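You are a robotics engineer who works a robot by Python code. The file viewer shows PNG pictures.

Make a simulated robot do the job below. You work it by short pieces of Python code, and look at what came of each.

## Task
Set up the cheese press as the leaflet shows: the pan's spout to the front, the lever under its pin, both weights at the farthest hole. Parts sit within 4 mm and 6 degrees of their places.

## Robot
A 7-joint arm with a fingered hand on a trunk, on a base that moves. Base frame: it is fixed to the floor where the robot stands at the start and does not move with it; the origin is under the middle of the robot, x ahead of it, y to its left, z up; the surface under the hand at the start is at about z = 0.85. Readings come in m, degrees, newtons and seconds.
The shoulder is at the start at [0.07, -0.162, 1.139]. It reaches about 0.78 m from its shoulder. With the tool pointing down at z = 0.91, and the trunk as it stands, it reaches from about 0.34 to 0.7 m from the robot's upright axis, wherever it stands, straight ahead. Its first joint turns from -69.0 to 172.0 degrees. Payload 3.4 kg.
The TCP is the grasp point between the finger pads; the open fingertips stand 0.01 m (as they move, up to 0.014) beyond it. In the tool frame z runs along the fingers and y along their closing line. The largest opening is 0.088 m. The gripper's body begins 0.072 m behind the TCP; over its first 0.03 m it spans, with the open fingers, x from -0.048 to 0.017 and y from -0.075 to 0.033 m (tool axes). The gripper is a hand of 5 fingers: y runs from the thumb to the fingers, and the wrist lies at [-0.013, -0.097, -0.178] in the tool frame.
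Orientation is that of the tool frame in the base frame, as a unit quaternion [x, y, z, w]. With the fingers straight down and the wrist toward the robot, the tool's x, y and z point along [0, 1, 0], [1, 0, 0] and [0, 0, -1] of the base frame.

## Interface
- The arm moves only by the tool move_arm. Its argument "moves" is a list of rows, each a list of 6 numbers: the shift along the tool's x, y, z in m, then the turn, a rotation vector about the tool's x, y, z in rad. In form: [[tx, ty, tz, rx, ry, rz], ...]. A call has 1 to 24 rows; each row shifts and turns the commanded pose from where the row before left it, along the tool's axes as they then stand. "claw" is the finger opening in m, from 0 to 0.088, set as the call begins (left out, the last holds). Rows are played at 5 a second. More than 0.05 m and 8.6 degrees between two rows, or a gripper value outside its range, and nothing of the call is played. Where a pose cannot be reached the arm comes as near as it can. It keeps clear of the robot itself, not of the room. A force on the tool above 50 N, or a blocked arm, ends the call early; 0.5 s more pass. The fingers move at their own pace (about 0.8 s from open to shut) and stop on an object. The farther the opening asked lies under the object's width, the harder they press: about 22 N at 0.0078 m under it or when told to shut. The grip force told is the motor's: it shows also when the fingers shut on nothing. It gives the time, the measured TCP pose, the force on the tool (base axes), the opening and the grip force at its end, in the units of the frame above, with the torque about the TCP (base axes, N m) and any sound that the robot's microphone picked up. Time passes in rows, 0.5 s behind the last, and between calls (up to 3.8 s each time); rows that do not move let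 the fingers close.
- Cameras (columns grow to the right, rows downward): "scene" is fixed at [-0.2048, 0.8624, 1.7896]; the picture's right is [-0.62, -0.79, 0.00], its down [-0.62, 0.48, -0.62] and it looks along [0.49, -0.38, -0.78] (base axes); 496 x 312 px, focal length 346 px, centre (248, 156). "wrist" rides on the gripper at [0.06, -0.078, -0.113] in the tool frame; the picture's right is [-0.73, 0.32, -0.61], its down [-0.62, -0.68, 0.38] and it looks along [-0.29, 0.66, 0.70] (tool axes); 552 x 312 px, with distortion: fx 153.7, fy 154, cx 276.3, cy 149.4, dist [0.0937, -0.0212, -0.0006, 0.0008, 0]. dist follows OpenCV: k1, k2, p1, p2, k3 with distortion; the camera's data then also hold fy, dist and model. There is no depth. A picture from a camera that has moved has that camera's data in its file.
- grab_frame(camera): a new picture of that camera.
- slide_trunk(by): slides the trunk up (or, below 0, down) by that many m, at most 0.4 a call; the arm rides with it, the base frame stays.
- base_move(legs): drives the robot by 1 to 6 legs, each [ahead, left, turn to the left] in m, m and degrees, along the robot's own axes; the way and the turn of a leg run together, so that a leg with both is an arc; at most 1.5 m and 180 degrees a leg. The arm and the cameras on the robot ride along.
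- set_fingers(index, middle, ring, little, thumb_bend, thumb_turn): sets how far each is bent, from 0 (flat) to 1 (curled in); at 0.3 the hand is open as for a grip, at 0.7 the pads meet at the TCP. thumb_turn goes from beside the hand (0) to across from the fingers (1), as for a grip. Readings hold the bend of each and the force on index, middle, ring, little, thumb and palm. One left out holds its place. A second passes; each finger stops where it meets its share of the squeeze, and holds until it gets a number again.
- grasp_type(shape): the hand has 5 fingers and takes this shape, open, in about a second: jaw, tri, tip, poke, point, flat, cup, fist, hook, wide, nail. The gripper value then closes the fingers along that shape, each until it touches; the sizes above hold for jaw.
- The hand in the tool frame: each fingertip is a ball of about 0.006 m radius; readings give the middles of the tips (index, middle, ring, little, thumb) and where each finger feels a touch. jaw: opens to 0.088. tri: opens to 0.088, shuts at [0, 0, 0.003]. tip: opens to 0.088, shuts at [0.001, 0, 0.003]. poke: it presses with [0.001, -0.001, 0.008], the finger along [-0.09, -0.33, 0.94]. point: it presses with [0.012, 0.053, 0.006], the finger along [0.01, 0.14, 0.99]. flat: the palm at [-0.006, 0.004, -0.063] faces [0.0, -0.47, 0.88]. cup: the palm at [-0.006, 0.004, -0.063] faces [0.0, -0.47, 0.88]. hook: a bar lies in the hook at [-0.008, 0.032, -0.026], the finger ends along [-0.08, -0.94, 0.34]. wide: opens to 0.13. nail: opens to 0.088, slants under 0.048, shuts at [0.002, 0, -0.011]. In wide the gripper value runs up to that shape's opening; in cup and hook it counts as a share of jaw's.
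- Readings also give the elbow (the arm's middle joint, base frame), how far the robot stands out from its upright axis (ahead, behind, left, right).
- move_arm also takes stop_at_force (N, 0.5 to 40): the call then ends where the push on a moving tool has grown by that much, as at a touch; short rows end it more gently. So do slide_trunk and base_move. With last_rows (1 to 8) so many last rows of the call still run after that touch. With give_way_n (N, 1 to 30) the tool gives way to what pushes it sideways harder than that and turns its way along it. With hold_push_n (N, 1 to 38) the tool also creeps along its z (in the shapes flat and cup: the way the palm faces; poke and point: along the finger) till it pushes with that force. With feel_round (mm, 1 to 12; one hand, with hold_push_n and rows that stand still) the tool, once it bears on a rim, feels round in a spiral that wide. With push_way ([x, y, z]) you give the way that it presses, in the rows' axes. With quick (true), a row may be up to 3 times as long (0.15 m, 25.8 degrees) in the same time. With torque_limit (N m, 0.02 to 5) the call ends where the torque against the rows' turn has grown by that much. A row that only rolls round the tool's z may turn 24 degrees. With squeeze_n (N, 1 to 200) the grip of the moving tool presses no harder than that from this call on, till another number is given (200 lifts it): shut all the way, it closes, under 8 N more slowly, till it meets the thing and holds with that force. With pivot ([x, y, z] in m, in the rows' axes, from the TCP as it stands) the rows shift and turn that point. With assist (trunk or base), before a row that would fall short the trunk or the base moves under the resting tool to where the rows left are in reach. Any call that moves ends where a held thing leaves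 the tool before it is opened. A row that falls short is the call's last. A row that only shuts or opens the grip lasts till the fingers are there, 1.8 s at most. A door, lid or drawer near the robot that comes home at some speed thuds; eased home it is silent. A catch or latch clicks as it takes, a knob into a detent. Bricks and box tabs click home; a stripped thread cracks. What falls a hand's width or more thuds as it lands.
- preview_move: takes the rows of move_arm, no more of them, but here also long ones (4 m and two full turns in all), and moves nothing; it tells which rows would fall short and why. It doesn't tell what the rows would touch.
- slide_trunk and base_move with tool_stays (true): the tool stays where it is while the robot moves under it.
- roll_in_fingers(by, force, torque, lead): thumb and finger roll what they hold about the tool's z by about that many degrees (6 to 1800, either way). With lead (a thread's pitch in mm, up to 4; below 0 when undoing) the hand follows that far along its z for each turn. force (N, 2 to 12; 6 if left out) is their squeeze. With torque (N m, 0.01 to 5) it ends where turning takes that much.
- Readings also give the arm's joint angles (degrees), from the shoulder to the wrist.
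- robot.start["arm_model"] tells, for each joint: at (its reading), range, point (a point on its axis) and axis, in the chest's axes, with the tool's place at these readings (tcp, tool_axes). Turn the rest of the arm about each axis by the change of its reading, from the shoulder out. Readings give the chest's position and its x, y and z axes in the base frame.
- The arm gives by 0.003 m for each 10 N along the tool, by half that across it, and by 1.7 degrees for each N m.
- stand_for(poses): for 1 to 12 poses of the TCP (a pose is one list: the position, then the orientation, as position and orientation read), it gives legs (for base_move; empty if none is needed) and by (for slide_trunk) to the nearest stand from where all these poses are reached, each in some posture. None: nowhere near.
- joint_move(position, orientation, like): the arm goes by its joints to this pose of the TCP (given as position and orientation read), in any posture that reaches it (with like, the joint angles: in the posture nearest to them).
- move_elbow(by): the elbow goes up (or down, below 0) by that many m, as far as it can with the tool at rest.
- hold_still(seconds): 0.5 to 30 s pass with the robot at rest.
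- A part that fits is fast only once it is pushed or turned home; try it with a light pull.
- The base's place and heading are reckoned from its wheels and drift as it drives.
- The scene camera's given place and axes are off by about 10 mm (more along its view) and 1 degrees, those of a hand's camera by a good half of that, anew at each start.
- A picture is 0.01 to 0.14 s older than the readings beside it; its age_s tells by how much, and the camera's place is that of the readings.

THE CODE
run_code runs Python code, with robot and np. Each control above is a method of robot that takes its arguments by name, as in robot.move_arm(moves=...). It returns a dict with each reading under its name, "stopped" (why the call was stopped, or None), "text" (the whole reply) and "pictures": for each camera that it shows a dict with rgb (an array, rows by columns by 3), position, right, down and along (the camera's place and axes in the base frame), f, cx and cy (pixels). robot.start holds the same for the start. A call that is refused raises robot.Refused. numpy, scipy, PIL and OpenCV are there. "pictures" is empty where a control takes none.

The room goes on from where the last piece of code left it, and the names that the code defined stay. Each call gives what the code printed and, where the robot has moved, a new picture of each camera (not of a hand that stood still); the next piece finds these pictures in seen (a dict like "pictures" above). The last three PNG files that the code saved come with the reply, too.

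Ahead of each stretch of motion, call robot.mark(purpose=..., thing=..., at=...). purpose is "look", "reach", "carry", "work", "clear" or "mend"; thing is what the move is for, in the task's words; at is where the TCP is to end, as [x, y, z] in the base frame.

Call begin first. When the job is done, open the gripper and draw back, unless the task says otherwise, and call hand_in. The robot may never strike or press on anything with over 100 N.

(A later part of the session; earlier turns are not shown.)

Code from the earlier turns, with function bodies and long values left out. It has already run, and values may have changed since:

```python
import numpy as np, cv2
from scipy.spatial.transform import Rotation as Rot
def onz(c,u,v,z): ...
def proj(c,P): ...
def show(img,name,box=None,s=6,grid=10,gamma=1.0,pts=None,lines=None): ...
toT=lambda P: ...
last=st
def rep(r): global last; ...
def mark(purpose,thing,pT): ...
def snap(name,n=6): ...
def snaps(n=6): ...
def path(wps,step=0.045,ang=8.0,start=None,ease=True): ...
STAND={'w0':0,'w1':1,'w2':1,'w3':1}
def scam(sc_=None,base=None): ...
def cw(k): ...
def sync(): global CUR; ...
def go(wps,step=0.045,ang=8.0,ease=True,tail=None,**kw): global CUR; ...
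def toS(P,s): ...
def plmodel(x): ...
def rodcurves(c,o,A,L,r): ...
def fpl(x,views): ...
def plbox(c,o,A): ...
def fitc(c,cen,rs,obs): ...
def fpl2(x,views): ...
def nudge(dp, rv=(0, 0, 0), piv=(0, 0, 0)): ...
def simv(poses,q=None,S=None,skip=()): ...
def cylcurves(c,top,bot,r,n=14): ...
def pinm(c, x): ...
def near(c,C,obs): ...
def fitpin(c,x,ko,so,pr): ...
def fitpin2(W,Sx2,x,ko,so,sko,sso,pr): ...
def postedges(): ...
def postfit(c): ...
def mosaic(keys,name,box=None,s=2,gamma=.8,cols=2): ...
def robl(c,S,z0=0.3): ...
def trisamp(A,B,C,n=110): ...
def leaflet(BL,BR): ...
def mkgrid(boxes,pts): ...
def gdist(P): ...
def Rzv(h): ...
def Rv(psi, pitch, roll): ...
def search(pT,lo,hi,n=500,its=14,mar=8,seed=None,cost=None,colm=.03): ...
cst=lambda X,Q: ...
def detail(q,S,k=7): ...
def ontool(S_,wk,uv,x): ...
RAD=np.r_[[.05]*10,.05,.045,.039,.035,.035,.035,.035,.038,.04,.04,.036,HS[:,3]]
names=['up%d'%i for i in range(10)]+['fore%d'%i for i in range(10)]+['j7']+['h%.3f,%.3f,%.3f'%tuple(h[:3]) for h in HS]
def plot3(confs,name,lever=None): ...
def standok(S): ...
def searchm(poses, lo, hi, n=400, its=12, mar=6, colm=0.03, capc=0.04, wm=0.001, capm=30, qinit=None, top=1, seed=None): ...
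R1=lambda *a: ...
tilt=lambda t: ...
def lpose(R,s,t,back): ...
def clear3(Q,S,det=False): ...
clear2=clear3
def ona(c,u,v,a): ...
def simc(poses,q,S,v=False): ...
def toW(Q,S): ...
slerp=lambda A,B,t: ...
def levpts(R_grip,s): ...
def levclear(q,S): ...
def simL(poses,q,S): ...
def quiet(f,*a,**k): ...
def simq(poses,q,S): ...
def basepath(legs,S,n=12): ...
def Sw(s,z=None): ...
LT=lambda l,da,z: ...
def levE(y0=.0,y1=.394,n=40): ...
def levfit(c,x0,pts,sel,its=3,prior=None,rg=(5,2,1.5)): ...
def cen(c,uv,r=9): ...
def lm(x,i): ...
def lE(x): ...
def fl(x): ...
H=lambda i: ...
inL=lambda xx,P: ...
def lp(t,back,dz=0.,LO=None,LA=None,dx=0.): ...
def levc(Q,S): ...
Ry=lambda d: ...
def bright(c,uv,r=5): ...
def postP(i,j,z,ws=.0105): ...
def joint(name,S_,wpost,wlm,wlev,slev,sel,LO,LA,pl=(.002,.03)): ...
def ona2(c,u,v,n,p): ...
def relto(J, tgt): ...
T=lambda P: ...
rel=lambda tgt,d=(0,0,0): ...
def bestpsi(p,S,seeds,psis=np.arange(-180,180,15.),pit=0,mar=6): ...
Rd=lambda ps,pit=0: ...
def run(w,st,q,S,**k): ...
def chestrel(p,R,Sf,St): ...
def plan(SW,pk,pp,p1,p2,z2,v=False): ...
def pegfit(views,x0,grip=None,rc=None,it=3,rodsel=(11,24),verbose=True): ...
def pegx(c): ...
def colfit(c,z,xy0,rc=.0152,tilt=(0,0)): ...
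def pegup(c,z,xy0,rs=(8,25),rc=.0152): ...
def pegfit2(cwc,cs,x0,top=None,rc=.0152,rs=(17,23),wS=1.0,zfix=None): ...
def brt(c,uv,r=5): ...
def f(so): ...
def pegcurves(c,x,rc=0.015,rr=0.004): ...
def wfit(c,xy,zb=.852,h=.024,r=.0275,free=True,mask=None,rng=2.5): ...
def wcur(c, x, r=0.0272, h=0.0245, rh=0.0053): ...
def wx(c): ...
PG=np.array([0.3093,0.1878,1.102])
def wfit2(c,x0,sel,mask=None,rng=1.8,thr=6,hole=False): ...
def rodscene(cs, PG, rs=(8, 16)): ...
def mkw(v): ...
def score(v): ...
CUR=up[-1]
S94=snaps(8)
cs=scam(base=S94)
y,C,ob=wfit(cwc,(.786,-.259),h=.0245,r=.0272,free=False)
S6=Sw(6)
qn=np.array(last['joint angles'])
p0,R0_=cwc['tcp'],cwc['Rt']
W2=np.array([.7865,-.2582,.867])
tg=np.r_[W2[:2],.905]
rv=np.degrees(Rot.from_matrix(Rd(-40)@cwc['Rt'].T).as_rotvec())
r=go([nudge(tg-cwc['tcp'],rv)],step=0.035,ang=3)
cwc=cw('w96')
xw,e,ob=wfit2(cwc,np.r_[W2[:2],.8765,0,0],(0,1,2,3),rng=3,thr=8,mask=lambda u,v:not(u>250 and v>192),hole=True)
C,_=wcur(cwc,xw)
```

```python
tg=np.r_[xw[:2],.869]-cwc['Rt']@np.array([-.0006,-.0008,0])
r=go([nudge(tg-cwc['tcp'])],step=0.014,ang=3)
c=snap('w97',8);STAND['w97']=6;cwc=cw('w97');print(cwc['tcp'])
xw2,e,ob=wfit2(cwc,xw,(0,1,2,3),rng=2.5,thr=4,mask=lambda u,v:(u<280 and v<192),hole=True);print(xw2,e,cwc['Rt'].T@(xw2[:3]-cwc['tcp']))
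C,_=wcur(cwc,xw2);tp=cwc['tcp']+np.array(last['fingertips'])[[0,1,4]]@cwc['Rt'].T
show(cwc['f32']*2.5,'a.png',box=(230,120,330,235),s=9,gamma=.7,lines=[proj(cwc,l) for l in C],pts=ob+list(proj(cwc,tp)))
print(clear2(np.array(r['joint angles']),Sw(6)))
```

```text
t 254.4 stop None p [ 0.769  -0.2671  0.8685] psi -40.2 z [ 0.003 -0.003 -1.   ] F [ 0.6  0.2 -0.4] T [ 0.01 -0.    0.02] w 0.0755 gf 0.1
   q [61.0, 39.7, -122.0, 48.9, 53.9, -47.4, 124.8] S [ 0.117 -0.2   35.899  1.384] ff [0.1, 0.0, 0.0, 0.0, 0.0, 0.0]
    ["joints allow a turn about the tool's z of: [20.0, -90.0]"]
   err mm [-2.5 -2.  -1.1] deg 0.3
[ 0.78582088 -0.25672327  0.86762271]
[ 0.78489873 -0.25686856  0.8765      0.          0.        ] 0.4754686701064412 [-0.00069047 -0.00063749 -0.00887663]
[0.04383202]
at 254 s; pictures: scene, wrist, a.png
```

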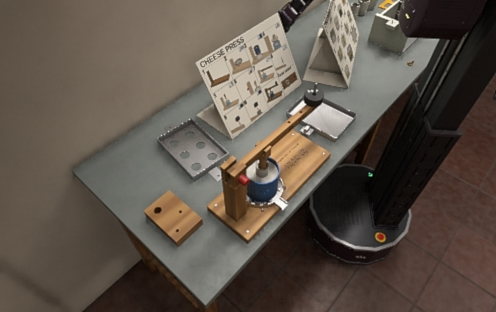

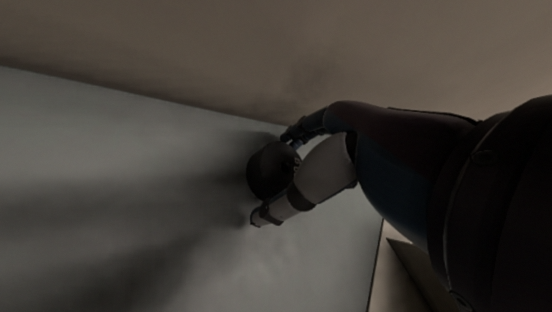

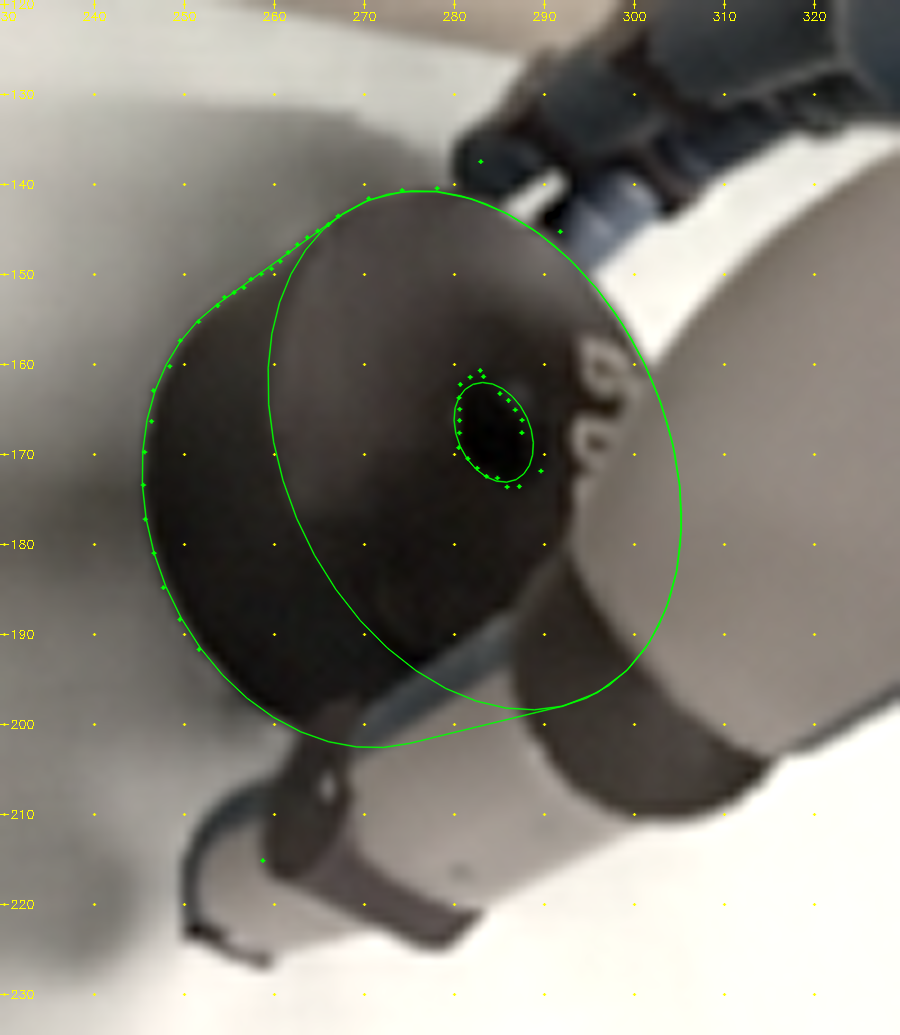

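```python
r=rep(robot.move_arm(moves=[[0]*6]*2,claw=0.034));print(r['fingertips'])
c=snap('w98',8);STAND['w98']=6;cwc=cw('w98')
xw3,e,ob=wfit2(cwc,xw2,(0,1,2,3),rng=2.5,thr=4,mask=lambda u,v:(u<278 and v<190),hole=True);wT=cwc['Rt'].T@(xw3[:3]-cwc['tcp']);waT=cwc['Rt'].T@np.array([0,0,1.]);print(wT,e)
S6=Sw(6);qn=np.array(last['joint angles']);p0,R0_=cwc['tcp'],cwc['Rt']
for dT in (0,.06):
  SZ=S6[:3]+(S6[3]+dT,);pl=p0+[0,0,dT]
  for pe in (65,80,95,105):
    w=[(np.r_[p0[:2],1.0],Rd(-38)),(np.r_[p0[:2]+[-.008,.008],1.11],Rd(-25)),(np.array([.71,-.195,1.178]),Rd(-2)),(np.array([.535,-.02,1.197]),Rd(pe*.55)),(np.array([.36,.15,1.205]),Rd(pe-8)),(np.array([.309,.188,1.2]),Rd(pe))]
    rows,ps=path(w,0.04,8,start=(pl,R0_));print(dT,pe,end=' ');q1=simc(ps,qn,SZ)
    print('      ',end='');simc([(np.array([.309,.188,z]),Rd(pe)) for z in (1.18,1.16,1.143)],q1,SZ)
```

```text
t 256.0 stop None p [ 0.7694 -0.267   0.8694] psi -40.0 z [ 0.002  0.001 -1.   ] F [-1.4  0.9  0.1] T [-0.02  0.01  0.05] w 0.044 gf 22.0
   q [61.0, 39.6, -121.9, 48.9, 54.0, -47.4, 124.6] S [ 0.117 -0.2   35.899  1.384] ff [9.7, 10.5, 0.0, 0.1, 20.7, 0.0]
    ['mean force: [-0.37, 0.12, -0.08]', 'touch: [[0.0071, 0.0269, 0.0047], [-0.0058, 0.0282, 0.0035], -, -, [0.001, -0.0262, 0.0031]]', "joints allow a turn about the tool's z of: [20.0, -90.0]"]
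[[0.0068, 0.03, 0.0036], [-0.0072, 0.0305, 0.0032], [-0.0207, -0.0063, -0.052], [-0.0297, -0.0057, -0.0576], [0.0001, -0.0295, 0.0026]]
[-0.00069017 -0.0004321  -0.00899537] 0.4562765578210119
0 65 n 24 err 0.0000 clear 0.047 (fore9 @1) margin 2 [ 104.   -7. -102.  110.   60.  -74.   97.]
      n 3 err 0.0000 clear 0.046 (h0.008,0.024,0.003 @2) margin 8 [  97.   -9. -108.  109.   52.  -72.  101.]
0 80 n 24 err 0.0000 clear 0.047 (fore9 @1) margin 5 [ 104.   -3. -103.  111.   60.  -63.   83.]
      n 3 err 0.0000 clear 0.046 (h0.008,0.024,0.003 @2) margin 18 [  97.   -5. -109.  110.   50.  -61.   87.]
0 95 n 25 err 0.0000 clear 0.047 (fore9 @1) margin 5 [ 105.    0. -104.  110.   64.  -50.   65.]
      n 3 err 0.0000 clear 0.046 (h0.000,-0.025,0.002 @2) margin 22 [  97.   -1. -110.  109.   54.  -49.   69.]
0 105 n 26 err 0.0000 clear 0.047 (fore9 @1) margin 5 [ 105.    1. -106.  108.   71.  -43.   51.]
      n 3 err 0.0000 clear 0.046 (h0.000,-0.025,0.002 @2) margin 23 [  98.   -0. -110.  107.   60.  -41.   55.]
0.06 65 n 23 err 0.0000 clear 0.048 (fore9 @0) margin 2 [  95.   -8. -107.  109.   50.  -74.   99.]
      n 3 err 0.0000 clear 0.046 (h0.008,0.024,0.003 @2) margin 8 [  88.  -10. -114.  105.   42.  -71.  102.]
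0.06 80 n 23 err 0.0000 clear 0.048 (fore9 @0) margin 9 [  96.   -4. -109.  110.   50.  -62.   86.]
      n 3 err 0.0000 clear 0.046 (h0.008,0.024,0.003 @2) margin 17 [  89.   -6. -114.  106.   41.  -60.   89.]
0.06 95 n 23 err 0.0000 clear 0.048 (fore9 @0) margin 10 [  99.   -2. -111.  109.   53.  -48.   71.]
      n 3 err 0.0000 clear 0.046 (h0.000,-0.025,0.002 @2) margin 20 [  91.   -3. -116.  105.   44.  -46.   73.]
0.06 105 n 24 err 0.0000 clear 0.048 (fore9 @0) margin 10 [ 101.   -2. -114.  107.   59.  -37.   59.]
      n 3 err 0.0000 clear 0.046 (h0.000,-0.025,0.002 @2) margin 20 [  93.   -3. -118.  103.   49.  -37.   62.]
at 256 s; pictures: scene, wrist
```

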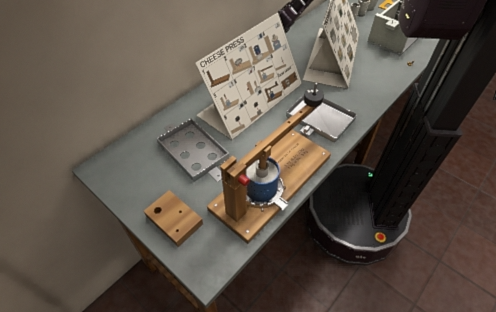

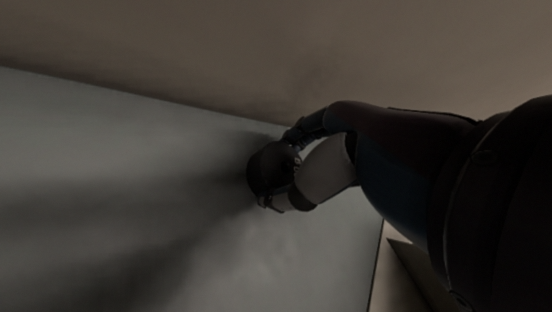

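```python
mark('carry','second weight',toS(np.array([0.3095,0.188,1.143]),6))
r=rep(robot.slide_trunk(by=0.06));sync();print(r['fingertips'])
c=snap('w99',8);STAND['w99']=6;cwc=cw('w99')
C,_=wcur(cwc,wx(cwc))
show(cwc['f32']*2.5,'a.png',box=(230,120,330,235),s=9,gamma=.7,lines=[proj(cwc,l) for l in C])
S6=Sw(6);qn=np.array(last['joint angles']);p0,R0_=cwc['tcp'],cwc['Rt'];pe=92
w=[(np.r_[p0[:2],1.0],Rd(-37)),(np.r_[p0[:2]+[-.008,.008],1.115],Rd(-24)),(np.array([.71,-.195,1.182]),Rd(0)),(np.array([.535,-.02,1.199]),Rd(52)),(np.array([.365,.147,1.207]),Rd(pe-7)),(np.array([.3085,.188,1.203]),Rd(pe))]
rows,ps=path(w,0.038,7.5,start=(p0,R0_));q1=simc(ps,qn,S6,True)
print(robot.preview_move(moves=rows[:24])['text'],len(rows))
```

```text
t 257.3 stop None p [ 0.7692 -0.2671  0.9273] psi -40.0 z [ 0.001 -0.002 -1.   ] F [ 0.3 -0.4 -4.1] T [0.03 0.01 0.01] w 0.0434 gf 22.4
   q [61.4, 39.6, -122.9, 49.1, 54.3, -47.2, 125.2] S [ 0.118 -0.2   35.899  1.444] ff [10.4, 11.1, 0.0, 0.1, 21.0, 0.1]
    ['touch: [[0.0073, 0.0278, 0.0042], [-0.0072, 0.0285, 0.0033], -, -, [0.0018, -0.0255, 0.0032]]']
[[0.0078, 0.0312, 0.0041], [-0.008, 0.0318, 0.003], [-0.0214, -0.0044, -0.0552], [-0.0301, -0.005, -0.0586], [-0.0001, -0.0289, 0.0032]]
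     [ 0.788 -0.255  0.947] [  65.   42. -123.   55.   53.  -49.  125.] e 0.000 cl 0.047 m 24 h0.010,0.040,-0.030
     [ 0.788 -0.255  0.984] [  71.   48. -125.   66.   51.  -54.  126.] e 0.000 cl 0.046 m 22 h0.010,0.040,-0.030
     [ 0.788 -0.255  1.021] [  77.   53. -125.   75.   49.  -57.  124.] e 0.000 cl 0.046 m 22 h0.010,0.040,-0.030
     [ 0.786 -0.253  1.057] [  84.   57. -126.   83.   48.  -60.  120.] e 0.000 cl 0.047 m 21 h0.010,0.040,-0.030
     [ 0.783 -0.25   1.094] [  90.   62. -126.   90.   47.  -62.  115.] e 0.000 cl 0.049 m 19 h0.010,0.040,-0.030
     [ 0.776 -0.244  1.126] [  95.   66. -126.   96.   47.  -64.  108.] e 0.000 cl 0.055 m 17 h0.010,0.040,-0.030
     [ 0.758 -0.231  1.152] [ 100.   69. -126.  104.   46.  -65.  103.] e 0.000 cl 0.073 m 16 h0.010,0.040,-0.030
     [ 0.733 -0.213  1.172] [ 103.   71. -126.  112.   45.  -67.   99.] e 0.000 cl 0.098 m 14 h0.010,0.040,-0.030
     [ 0.708 -0.194  1.182] [ 105.   72. -126.  118.   44.  -68.   97.] e 0.000 cl 0.104 m 13 h0.000,-0.025,0.002
     [ 0.686 -0.173  1.186] [ 105.   71. -126.  123.   42.  -67.   95.] e 0.000 cl 0.090 m 14 h0.008,0.024,0.003
     [ 0.662 -0.151  1.19 ] [ 105.   70. -126.  126.   41.  -66.   93.] e 0.000 cl 0.080 m 15 h0.008,0.024,0.003
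     [ 0.639 -0.127  1.192] [ 105.   67. -126.  130.   41.  -66.   92.] e 0.000 cl 0.083 m 14 h-0.008,0.024,0.003
     [ 0.614 -0.102  1.194] [ 105.   64. -125.  132.   40.  -65.   91.] e 0.000 cl 0.095 m 12 h-0.008,0.024,0.003
     [ 0.59  -0.076  1.196] [ 104.   59. -124.  134.   39.  -64.   90.] e 0.000 cl 0.112 m 10 h-0.008,0.024,0.003
     [ 0.564 -0.05   1.197] [ 103.   54. -123.  135.   39.  -62.   90.] e 0.000 cl 0.131 m 9 h-0.008,0.024,0.003
     [ 0.539 -0.024  1.199] [ 103.   49. -122.  135.   39.  -61.   89.] e 0.000 cl 0.148 m 9 h0.000,-0.025,0.002
     [0.513 0.002 1.2  ] [ 102.   43. -121.  135.   40.  -61.   89.] e 0.000 cl 0.170 m 9 h0.000,-0.025,0.002
     [0.487 0.029 1.202] [ 102.   37. -119.  133.   41.  -60.   88.] e 0.000 cl 0.171 m 11 h0.000,-0.025,0.002
     [0.462 0.055 1.204] [ 101.   30. -117.  131.   42.  -59.   88.] e 0.000 cl 0.160 m 13 h0.008,0.024,0.003
     [0.436 0.081 1.205] [ 101.   24. -116.  128.   44.  -58.   86.] e 0.000 cl 0.149 m 16 h0.008,0.024,0.003
     [0.41  0.107 1.206] [ 101.   18. -114.  125.   46.  -56.   84.] e 0.000 cl 0.138 m 19 h0.008,0.024,0.003
     [0.383 0.132 1.207] [ 100.   12. -113.  121.   48.  -54.   81.] e 0.000 cl 0.123 m 23 h0.008,0.024,0.003
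     [0.355 0.155 1.207] [ 100.    6. -112.  116.   50.  -52.   79.] e 0.000 cl 0.112 m 28 h0.008,0.024,0.003
     [0.325 0.177 1.205] [  99.    0. -111.  112.   52.  -51.   77.] e 0.000 cl 0.108 m 23 h0.008,0.024,0.003
     [0.308 0.188 1.203] [  99.   -3. -111.  109.   53.  -50.   75.] e 0.000 cl 0.106 m 20 h-0.008,0.024,0.003
n 25 err 0.0000 clear 0.046 (h0.010,0.040,-0.030 @2) margin 9 [  99.   -3. -111.  109.   53.  -50.   75.]
every row is in reach
fingertips at the last pose, as now bent (base frame): [[0.262, 0.25, 1.199], [0.277, 0.253, 1.2], [0.295, 0.22, 1.258], [0.305, 0.221, 1.262], [0.279, 0.192, 1.2]] 25
at 257 s; pictures: scene, wrist, a.png
```

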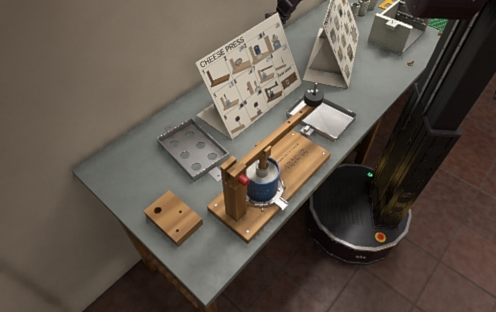

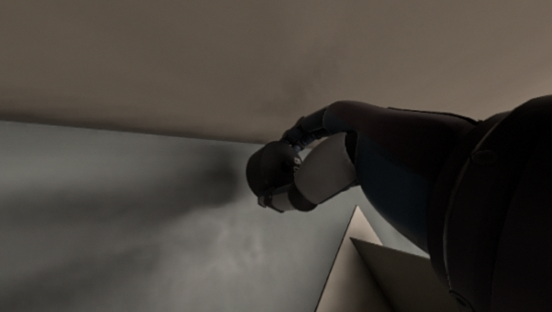

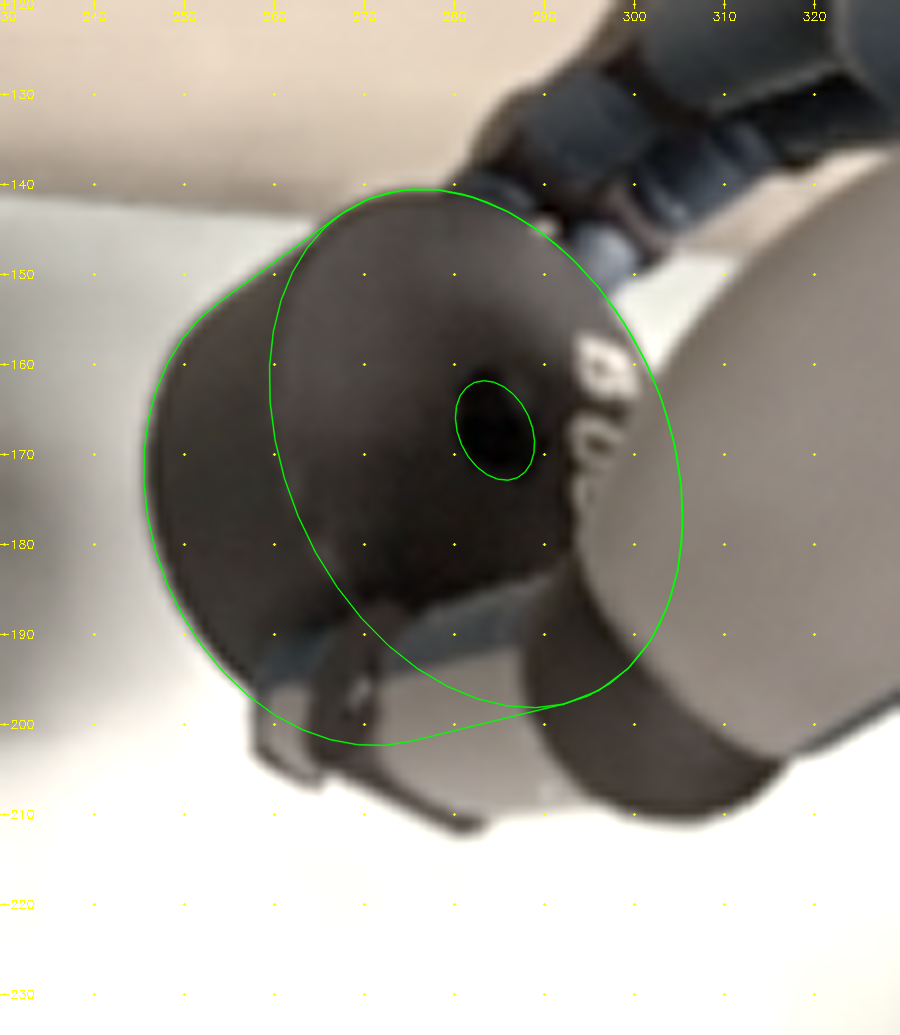

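```python
r=go([(toS(p,6),R) for p,R in w],step=0.04,ang=8);print(r['fingertips'])
c=snap('w100',10);STAND['w100']=6;cwc=cw('w100');S100=snaps(10);cs=scam(base=S100)
xw=wx(cwc);C,_=wcur(cwc,xw);print(xw,cwc['tcp'])
x1=np.r_[PG[:2],1.1265,0,0];C1,_=wcur(cwc,x1)
col,rod,stub,ax=pegcurves(cwc,np.r_[PG,0,0],.0152)
show(cwc['f32']*1.3,'a.png',box=(205,130,320,230),s=10,gamma=.6,lines=[proj(cwc,l) for l in C+C1[:5]+rod])
C,_=wcur(cs,xw);C1,_=wcur(cs,x1);col,rod,stub,ax=pegcurves(cs,np.r_[PG,0,0],.0152)
show(cs['f32'],'b.png',box=(295,58,340,113),s=17,gamma=.7,lines=[proj(cs,l) for l in C[:4]+C1[:4]+rod])
show(cs['f32'],'c.png',box=(295,58,340,113),s=17,gamma=.7)
```

```text
t 262.4 stop None p [0.2909 0.1824 1.2014] psi 91.7 z [ 0.003 -0.008 -1.   ] F [-1.   1.  -5.1] T [ 0.01 -0.05  0.  ] w 0.0425 gf 21.6
   q [94.7, -1.4, -107.1, 109.0, 52.4, -54.8, 70.9] S [ 0.115 -0.196 35.895  1.444] ff [11.3, 10.5, 0.1, 0.1, 21.1, 0.0]
    ['touch: [[0.0068, 0.0278, 0.0037], [-0.0069, 0.0278, 0.0029], -, -, [0.0001, -0.0259, 0.0026]]', "joints allow a turn about the tool's z of: [60.0, -30.0]"]
   err mm [-1.9  4.2 -1.6] deg 0.6
[[0.0073, 0.0308, 0.0032], [-0.0081, 0.0307, 0.0031], [-0.0214, -0.0044, -0.0552], [-0.0301, -0.005, -0.0586], [0.0002, -0.0296, 0.002]]
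[ 0.30624688  0.19016989  1.20769759 -0.00794833 -0.00218246] [0.30554739 0.19047183 1.19869763]
at 262 s; pictures: scene, wrist, a.png, b.png, c.png
```

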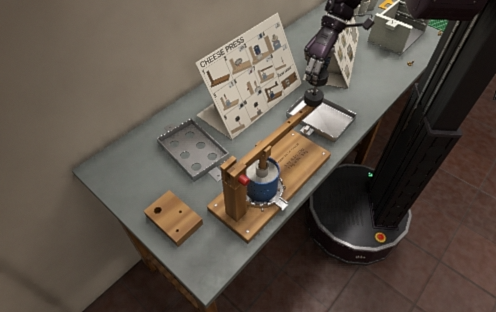

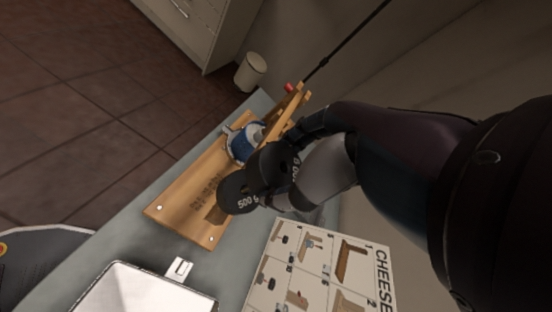

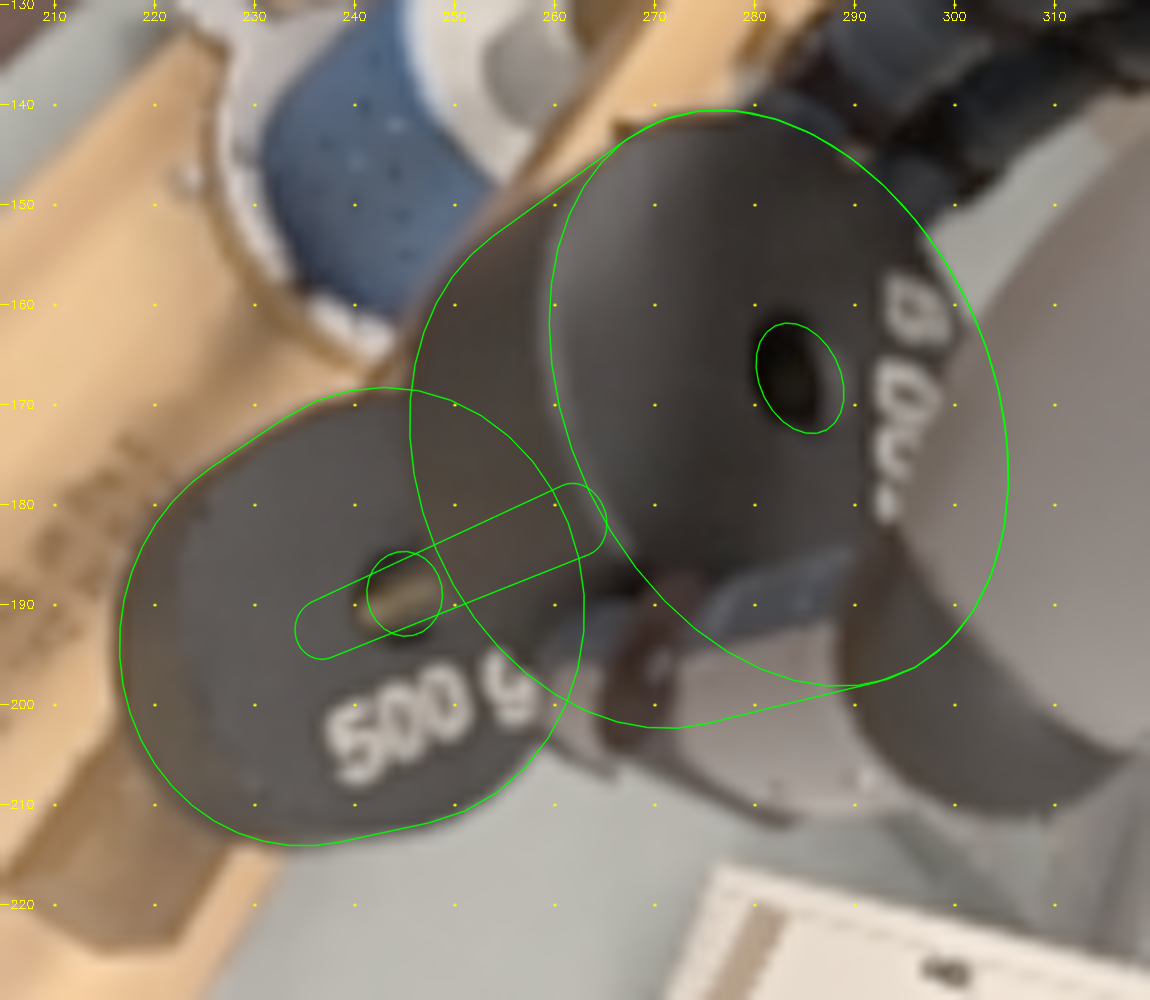

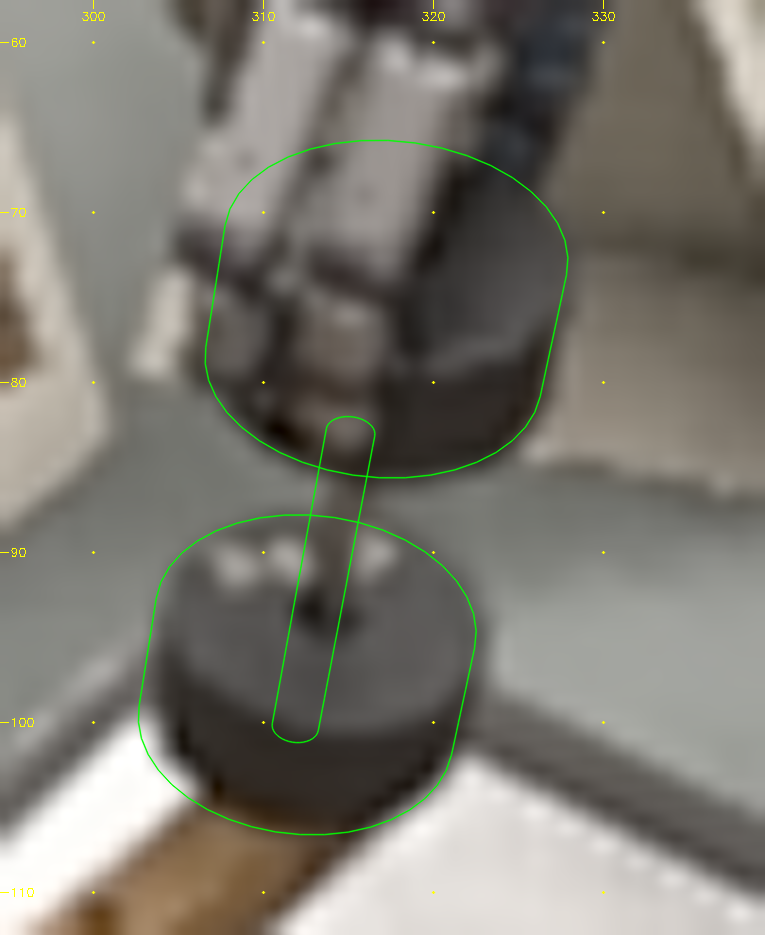

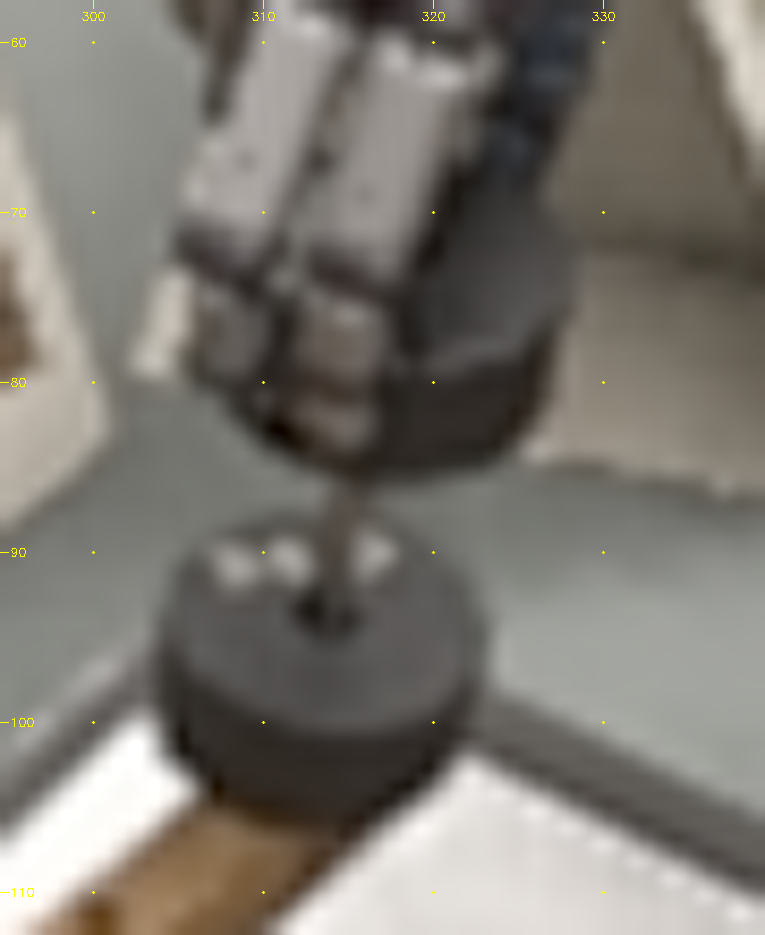

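```python
a2,e,ob=wfit2(cwc,xw,(0,1,2,3),mask=lambda u,v:(u<278 and v<166),hole=True);print('W2 wrist',a2[:3].round(4),e)
a1,e,ob=wfit2(cwc,x1,(0,1,2,3),mask=lambda u,v:(u<243 or v>206));print('W1 wrist',a1[:3].round(4),e)
b2,e,ob=wfit2(cs,xw,(0,1,2,3),mask=lambda u,v:(v>82 or (u>324 and v>73)));print('W2 scene',b2[:3].round(4),e)
b1,e,ob=wfit2(cs,x1,(0,1,2,3),mask=lambda u,v:v>92);print('W1 scene',b1[:3].round(4),e)
cs94=scam(base=S94);tp_=brt(cs94,(316,83),2);print(tp_,rodscene(cs94,PG).round(2))
c93=cw('w93');d1,e,ob=wfit2(c93,np.r_[.312,.187,1.1265,0,0],(0,1,2,3),mask=lambda u,v:not(u>250 and v>195) and not(u>263 and v<181),rng=2.5);print('w93 W1',d1[:3].round(4),e,'rod top',onz(c93,271.8,173.8,1.166).round(4))
rr=np.array([-.885,-.465]);print('lateral W1-W2 scene',(b1[:2]-b2[:2])@rr,'wrist',(a1[:2]-a2[:2]),(a1[:2]-a2[:2])@rr)
```

```text
W2 wrist [0.3052 0.1895 1.2077] 0.5098773199453736
W1 wrist [0.3085 0.1864 1.1265] 0.23536427004351668
W2 scene [0.3062 0.1902 1.2077] 0.6035911043660919
W1 scene [0.3093 0.1878 1.1265] 0.6793637715152301
[316.  83.] [0.63 0.48 0.26 0.05 0.35 0.62 0.58 0.54]
w93 W1 [0.3114 0.1863 1.1265] 0.29050410062066345 rod top [0.3105 0.1849 1.166 ]
lateral W1-W2 scene -0.0016000116813350595 wrist [ 0.00334272 -0.00306025] -0.0015352972897854846
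at 262 s; pictures: none, as the robot has not moved
```

```python
A_=nudge((0.0025,-0.0044,-0.007))
r=go([A_],step=0.005,ease=False)
c=snap('w101',10);STAND['w101']=6;cwc=cw('w101');S101=snaps(10);cs=scam(base=S101)
xw=wx(cwc)
a2,e,ob=wfit2(cwc,xw,(0,1,2,3),mask=lambda u,v:(u<278 and v<166),hole=True);print('W2 wrist',a2[:3].round(4),e)
a1,e,ob=wfit2(cwc,x1,(0,1,2,3),mask=lambda u,v:(u<243 or v>206));print('W1 wrist',a1[:3].round(4),e,a1[:2]-a2[:2])
C,_=wcur(cwc,a2);C1,_=wcur(cwc,a1)
show(cwc['f32']*1.3,'a.png',box=(205,130,320,230),s=10,gamma=.6,lines=[proj(cwc,l) for l in C+C1[:5]])
PR=np.array([.3073,.1868]);C,_=wcur(cs,np.r_[PR,xw[2],0,0]);C1,_=wcur(cs,np.r_[PR,1.1265,0,0])
show(cs['f32'],'b.png',box=(295,58,340,113),s=17,gamma=.7,lines=[proj(cs,l) for l in C[:4]+C1[:4]])
```

```text
t 263.9 stop None p [0.2943 0.1766 1.1942] psi 91.7 z [-0.    -0.004 -1.   ] F [-0.2  0.  -5. ] T [-0.03 -0.02 -0.01] w 0.0425 gf 21.7
   q [93.6, -0.4, -107.8, 110.0, 50.6, -54.8, 71.5] S [ 0.115 -0.196 35.899  1.444] ff [11.3, 10.6, 0.0, 0.0, 21.2, 0.1]
    ['touch: [[0.0073, 0.0275, 0.0035], [-0.0072, 0.0276, 0.0026], -, -, [0.0003, -0.0261, 0.0013]]', "joints allow a turn about the tool's z of: [60.0, -30.0]"]
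   err mm [-0.9  2.8 -1.8] deg 0.4
W2 wrist [0.3084 0.1841 1.2016] 0.52627082546323
W1 wrist [0.3094 0.1867 1.1265] 0.23142361547512214 [0.00101696 0.00264071]
at 264 s; pictures: scene, wrist, a.png, b.png
```

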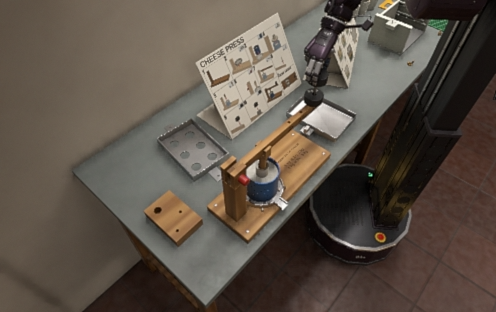

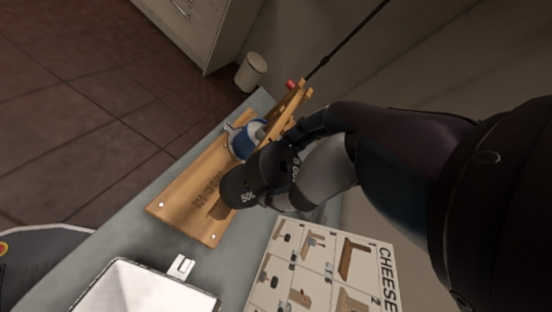

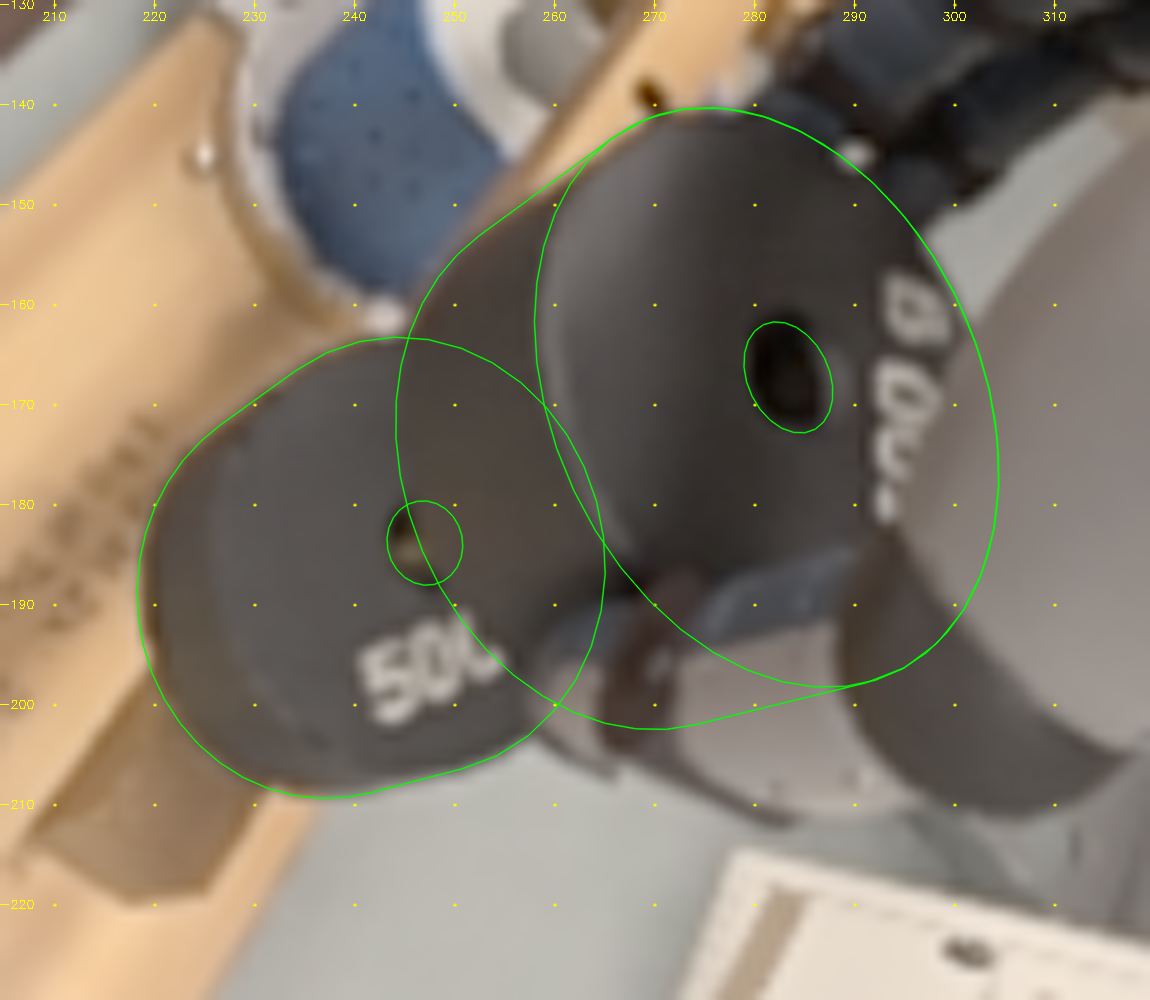

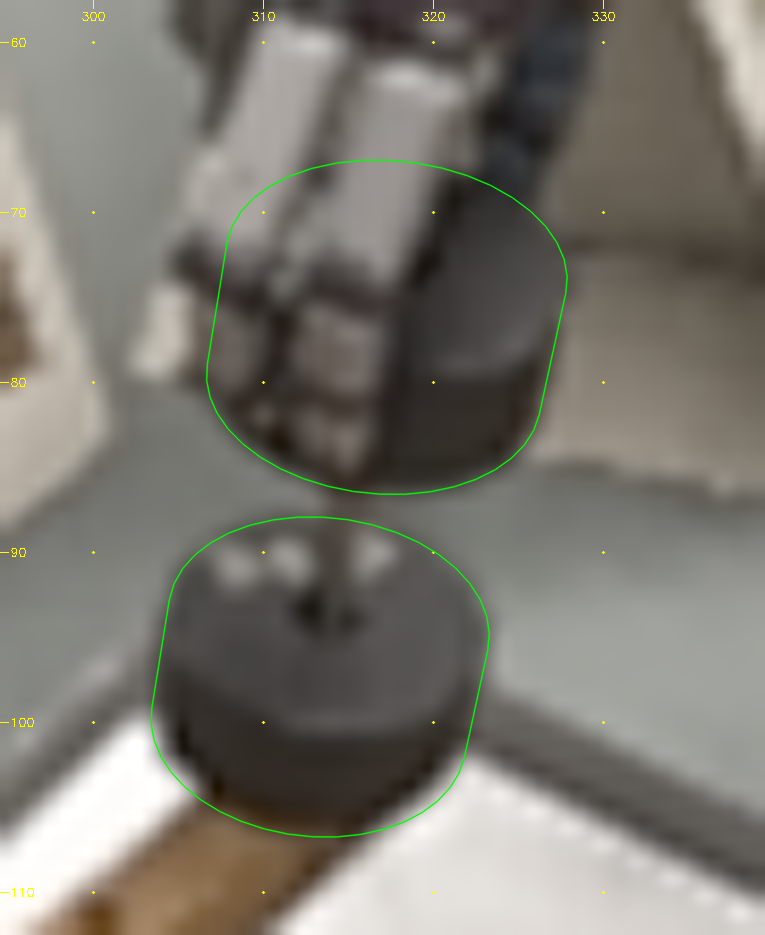

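```python
A_=nudge((0.0003,0.0005,-0.005));B_=(A_[0]+[0,0.0005,-0.052],A_[1])
r=go([A_,B_],step=0.005,ease=False,stop_at_force=4.0);print(r['fingertips'])
c=snap('w102',10);STAND['w102']=6;cwc=cw('w102');S102=snaps(10);cs=scam(base=S102)
xw=wx(cwc);print(xw,cwc['tcp']);C,_=wcur(cwc,xw);C1,_=wcur(cwc,a1)
show(cwc['f32']*1.3,'a.png',box=(205,130,320,230),s=10,gamma=.6,lines=[proj(cwc,l) for l in C+C1[:4]])
show(cs['f32'],'b.png',box=(280,60,340,125),s=14,gamma=.7)
```

```text
t 266.9 stop stopped in row 12: the force on the tool changed by as much as was asked; the commanded pose now lies on the row's line, as far along as the tool got p [0.2956 0.1761 1.1465] psi 91.7 z [-0.    -0.002 -1.   ] F [ 0.3  0.8 -2.2] T [ 0.09 -0.03 -0.01] w 0.0424 gf 21.8
   q [86.4, -1.1, -111.9, 106.3, 42.4, -53.0, 72.5] S [ 0.116 -0.196 35.899  1.448] ff [11.4, 11.4, 0.0, 0.0, 21.6, 0.0]
    ['touch: [[0.0072, 0.0271, 0.003], [-0.0061, 0.0278, 0.0026], -, -, [0.0016, -0.0263, 0.0016]]', "joints allow a turn about the tool's z of: [60.0, -30.0]", "stopped in row 12: the force on the tool changed by as much as was asked; the commanded pose now lies on the row's line, as far along as the tool got"]
   err mm [0.  1.4 7.5] deg 0.3
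[[0.0073, 0.0308, 0.0032], [-0.0081, 0.0307, 0.0031], [-0.0214, -0.0044, -0.0552], [-0.0301, -0.005, -0.0586], [0.0009, -0.0289, 0.0021]]
[ 3.11432668e-01  1.84929932e-01  1.15391176e+00 -4.95965507e-03
 -6.19201854e-05] [0.31071444 0.18525943 1.14491424]
at 267 s; pictures: scene, wrist, a.png, b.png
```

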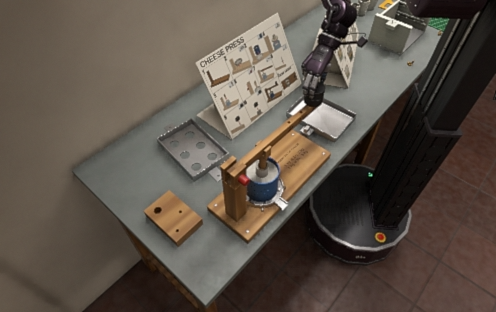

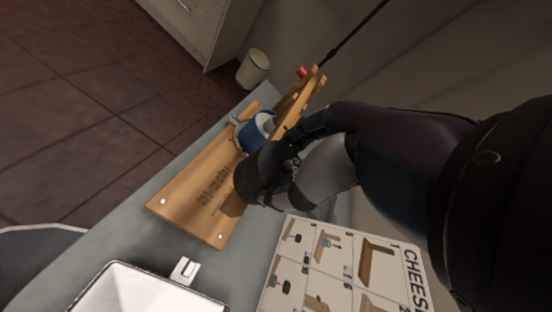

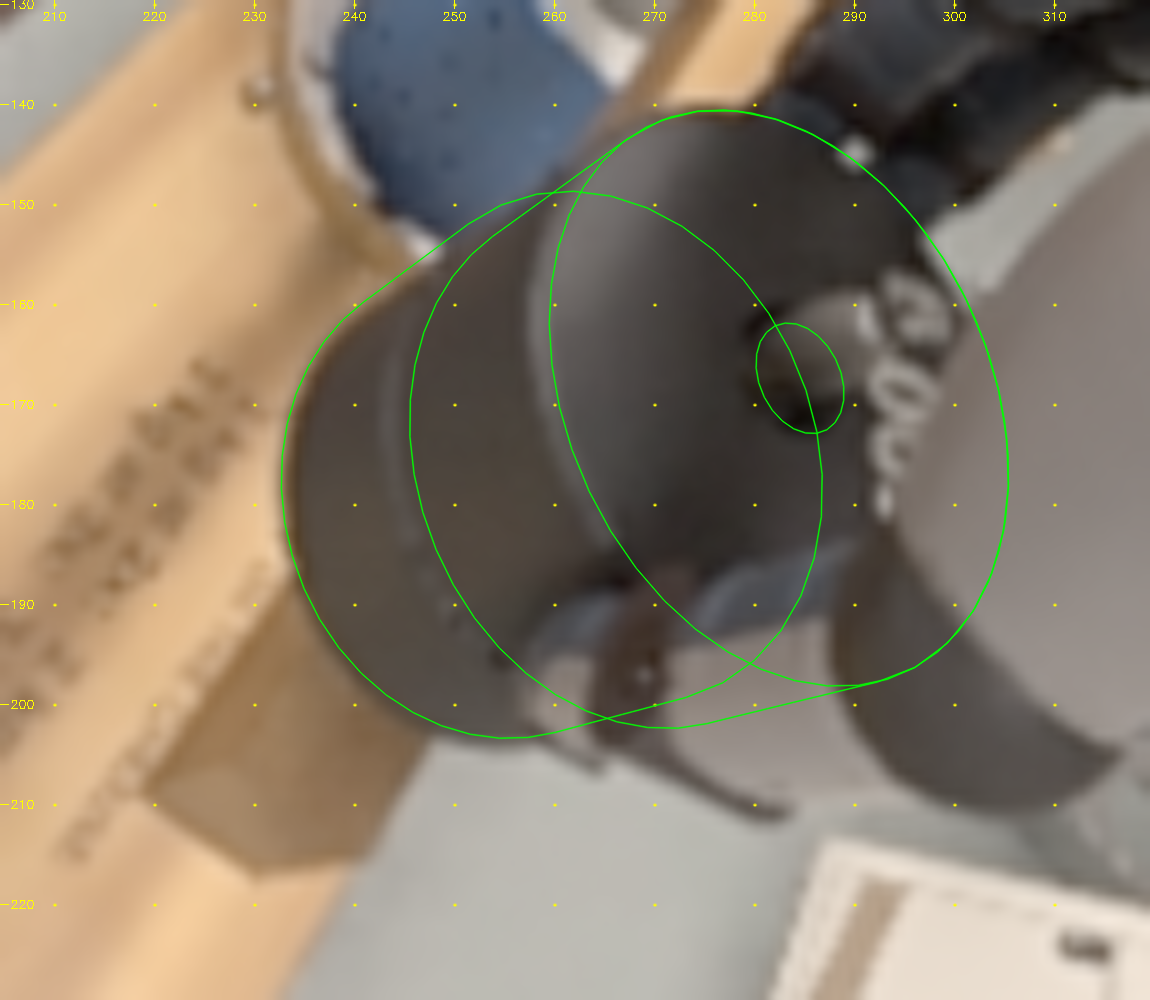

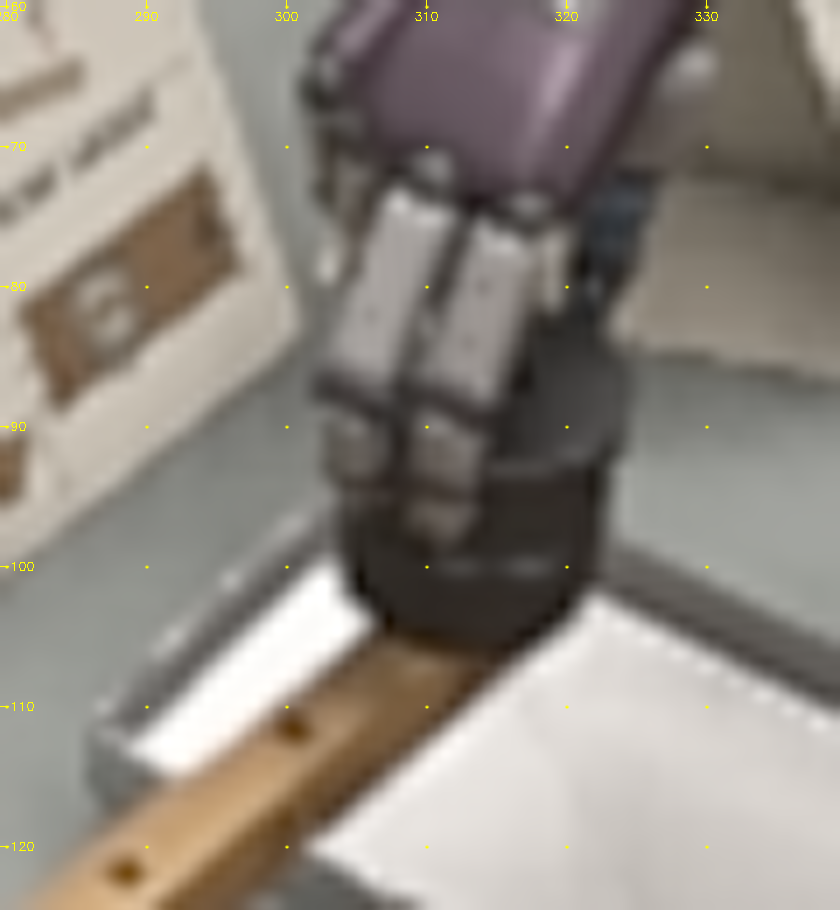

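```python
S6=Sw(6);qn=np.array(last['joint angles']);p0,R0_=cwc['tcp'],cwc['Rt']
END=np.array([.335,.085,1.245])
w=[(p0+[0,0,.05],R0_),(np.array([.315,.165,1.222]),Rd(92)),(END,Rd(92))]
rows,ps=path(w,0.035,7,start=(p0,R0_));simc(ps,qn,S6,True)
mark('clear','second weight',toS(END,6))
sync();pc,Rc=CUR
rows,ps=path([(pc+[0,0,.05],Rc)]+[(toS(p,6),R) for p,R in w[1:]],0.03,7,start=CUR)
r=rep(robot.move_arm(moves=[[0]*6]*2+rows,claw=0.08));CUR=ps[-1]
c=snap('w103',12);STAND['w103']=6;cwc=cw('w103');S103=snaps(12);cs=scam(base=S103)
show(cwc['f32']*1.2,'a.png',box=(150,60,350,260),s=5,gamma=.7,grid=20)
show(cs['f32'],'b.png',box=(190,60,370,250),s=6,gamma=.8,grid=20)
```

```text
[0.311 0.185 1.163] [  89.   -1. -111.  108.   46.  -53.   72.] e 0.000 cl 0.066 m 22 h-0.008,0.024,0.003
     [0.311 0.185 1.197] [  93.   -0. -108.  110.   51.  -55.   71.] e 0.000 cl 0.100 m 23 h-0.008,0.024,0.003
     [0.315 0.164 1.222] [  97.    4. -106.  116.   52.  -57.   72.] e 0.000 cl 0.123 m 24 h0.008,0.024,0.003
     [0.322 0.135 1.237] [  99.    8. -105.  124.   53.  -58.   74.] e 0.000 cl 0.124 m 20 h0.008,0.024,0.003
     [0.33  0.103 1.244] [ 100.   14. -105.  131.   52.  -60.   76.] e 0.000 cl 0.116 m 13 h0.008,0.024,0.003
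     [0.335 0.085 1.245] [ 100.   17. -105.  135.   51.  -60.   76.] e 0.000 cl 0.109 m 9 h0.008,0.024,0.003
n 6 err 0.0000 clear 0.066 (h-0.008,0.024,0.003 @0) margin 9 [ 100.   17. -105.  135.   51.  -60.   76.]
t 270.4 stop None p [0.3178 0.0772 1.2481] psi 91.7 z [ 0.006  0.004 -1.   ] F [ 1.2 -0.1 -0.2] T [ 0.01  0.03 -0.01] w 0.0807 gf 0.1
   q [100.5, 15.9, -104.7, 134.6, 51.4, -61.1, 76.3] S [ 0.115 -0.198 35.895  1.448] ff [0.0, 0.1, 0.0, 0.0, 0.0, 0.0]
    ["joints allow a turn about the tool's z of: [90.0, -30.0]"]
at 270 s; pictures: scene, wrist, a.png, b.png
```

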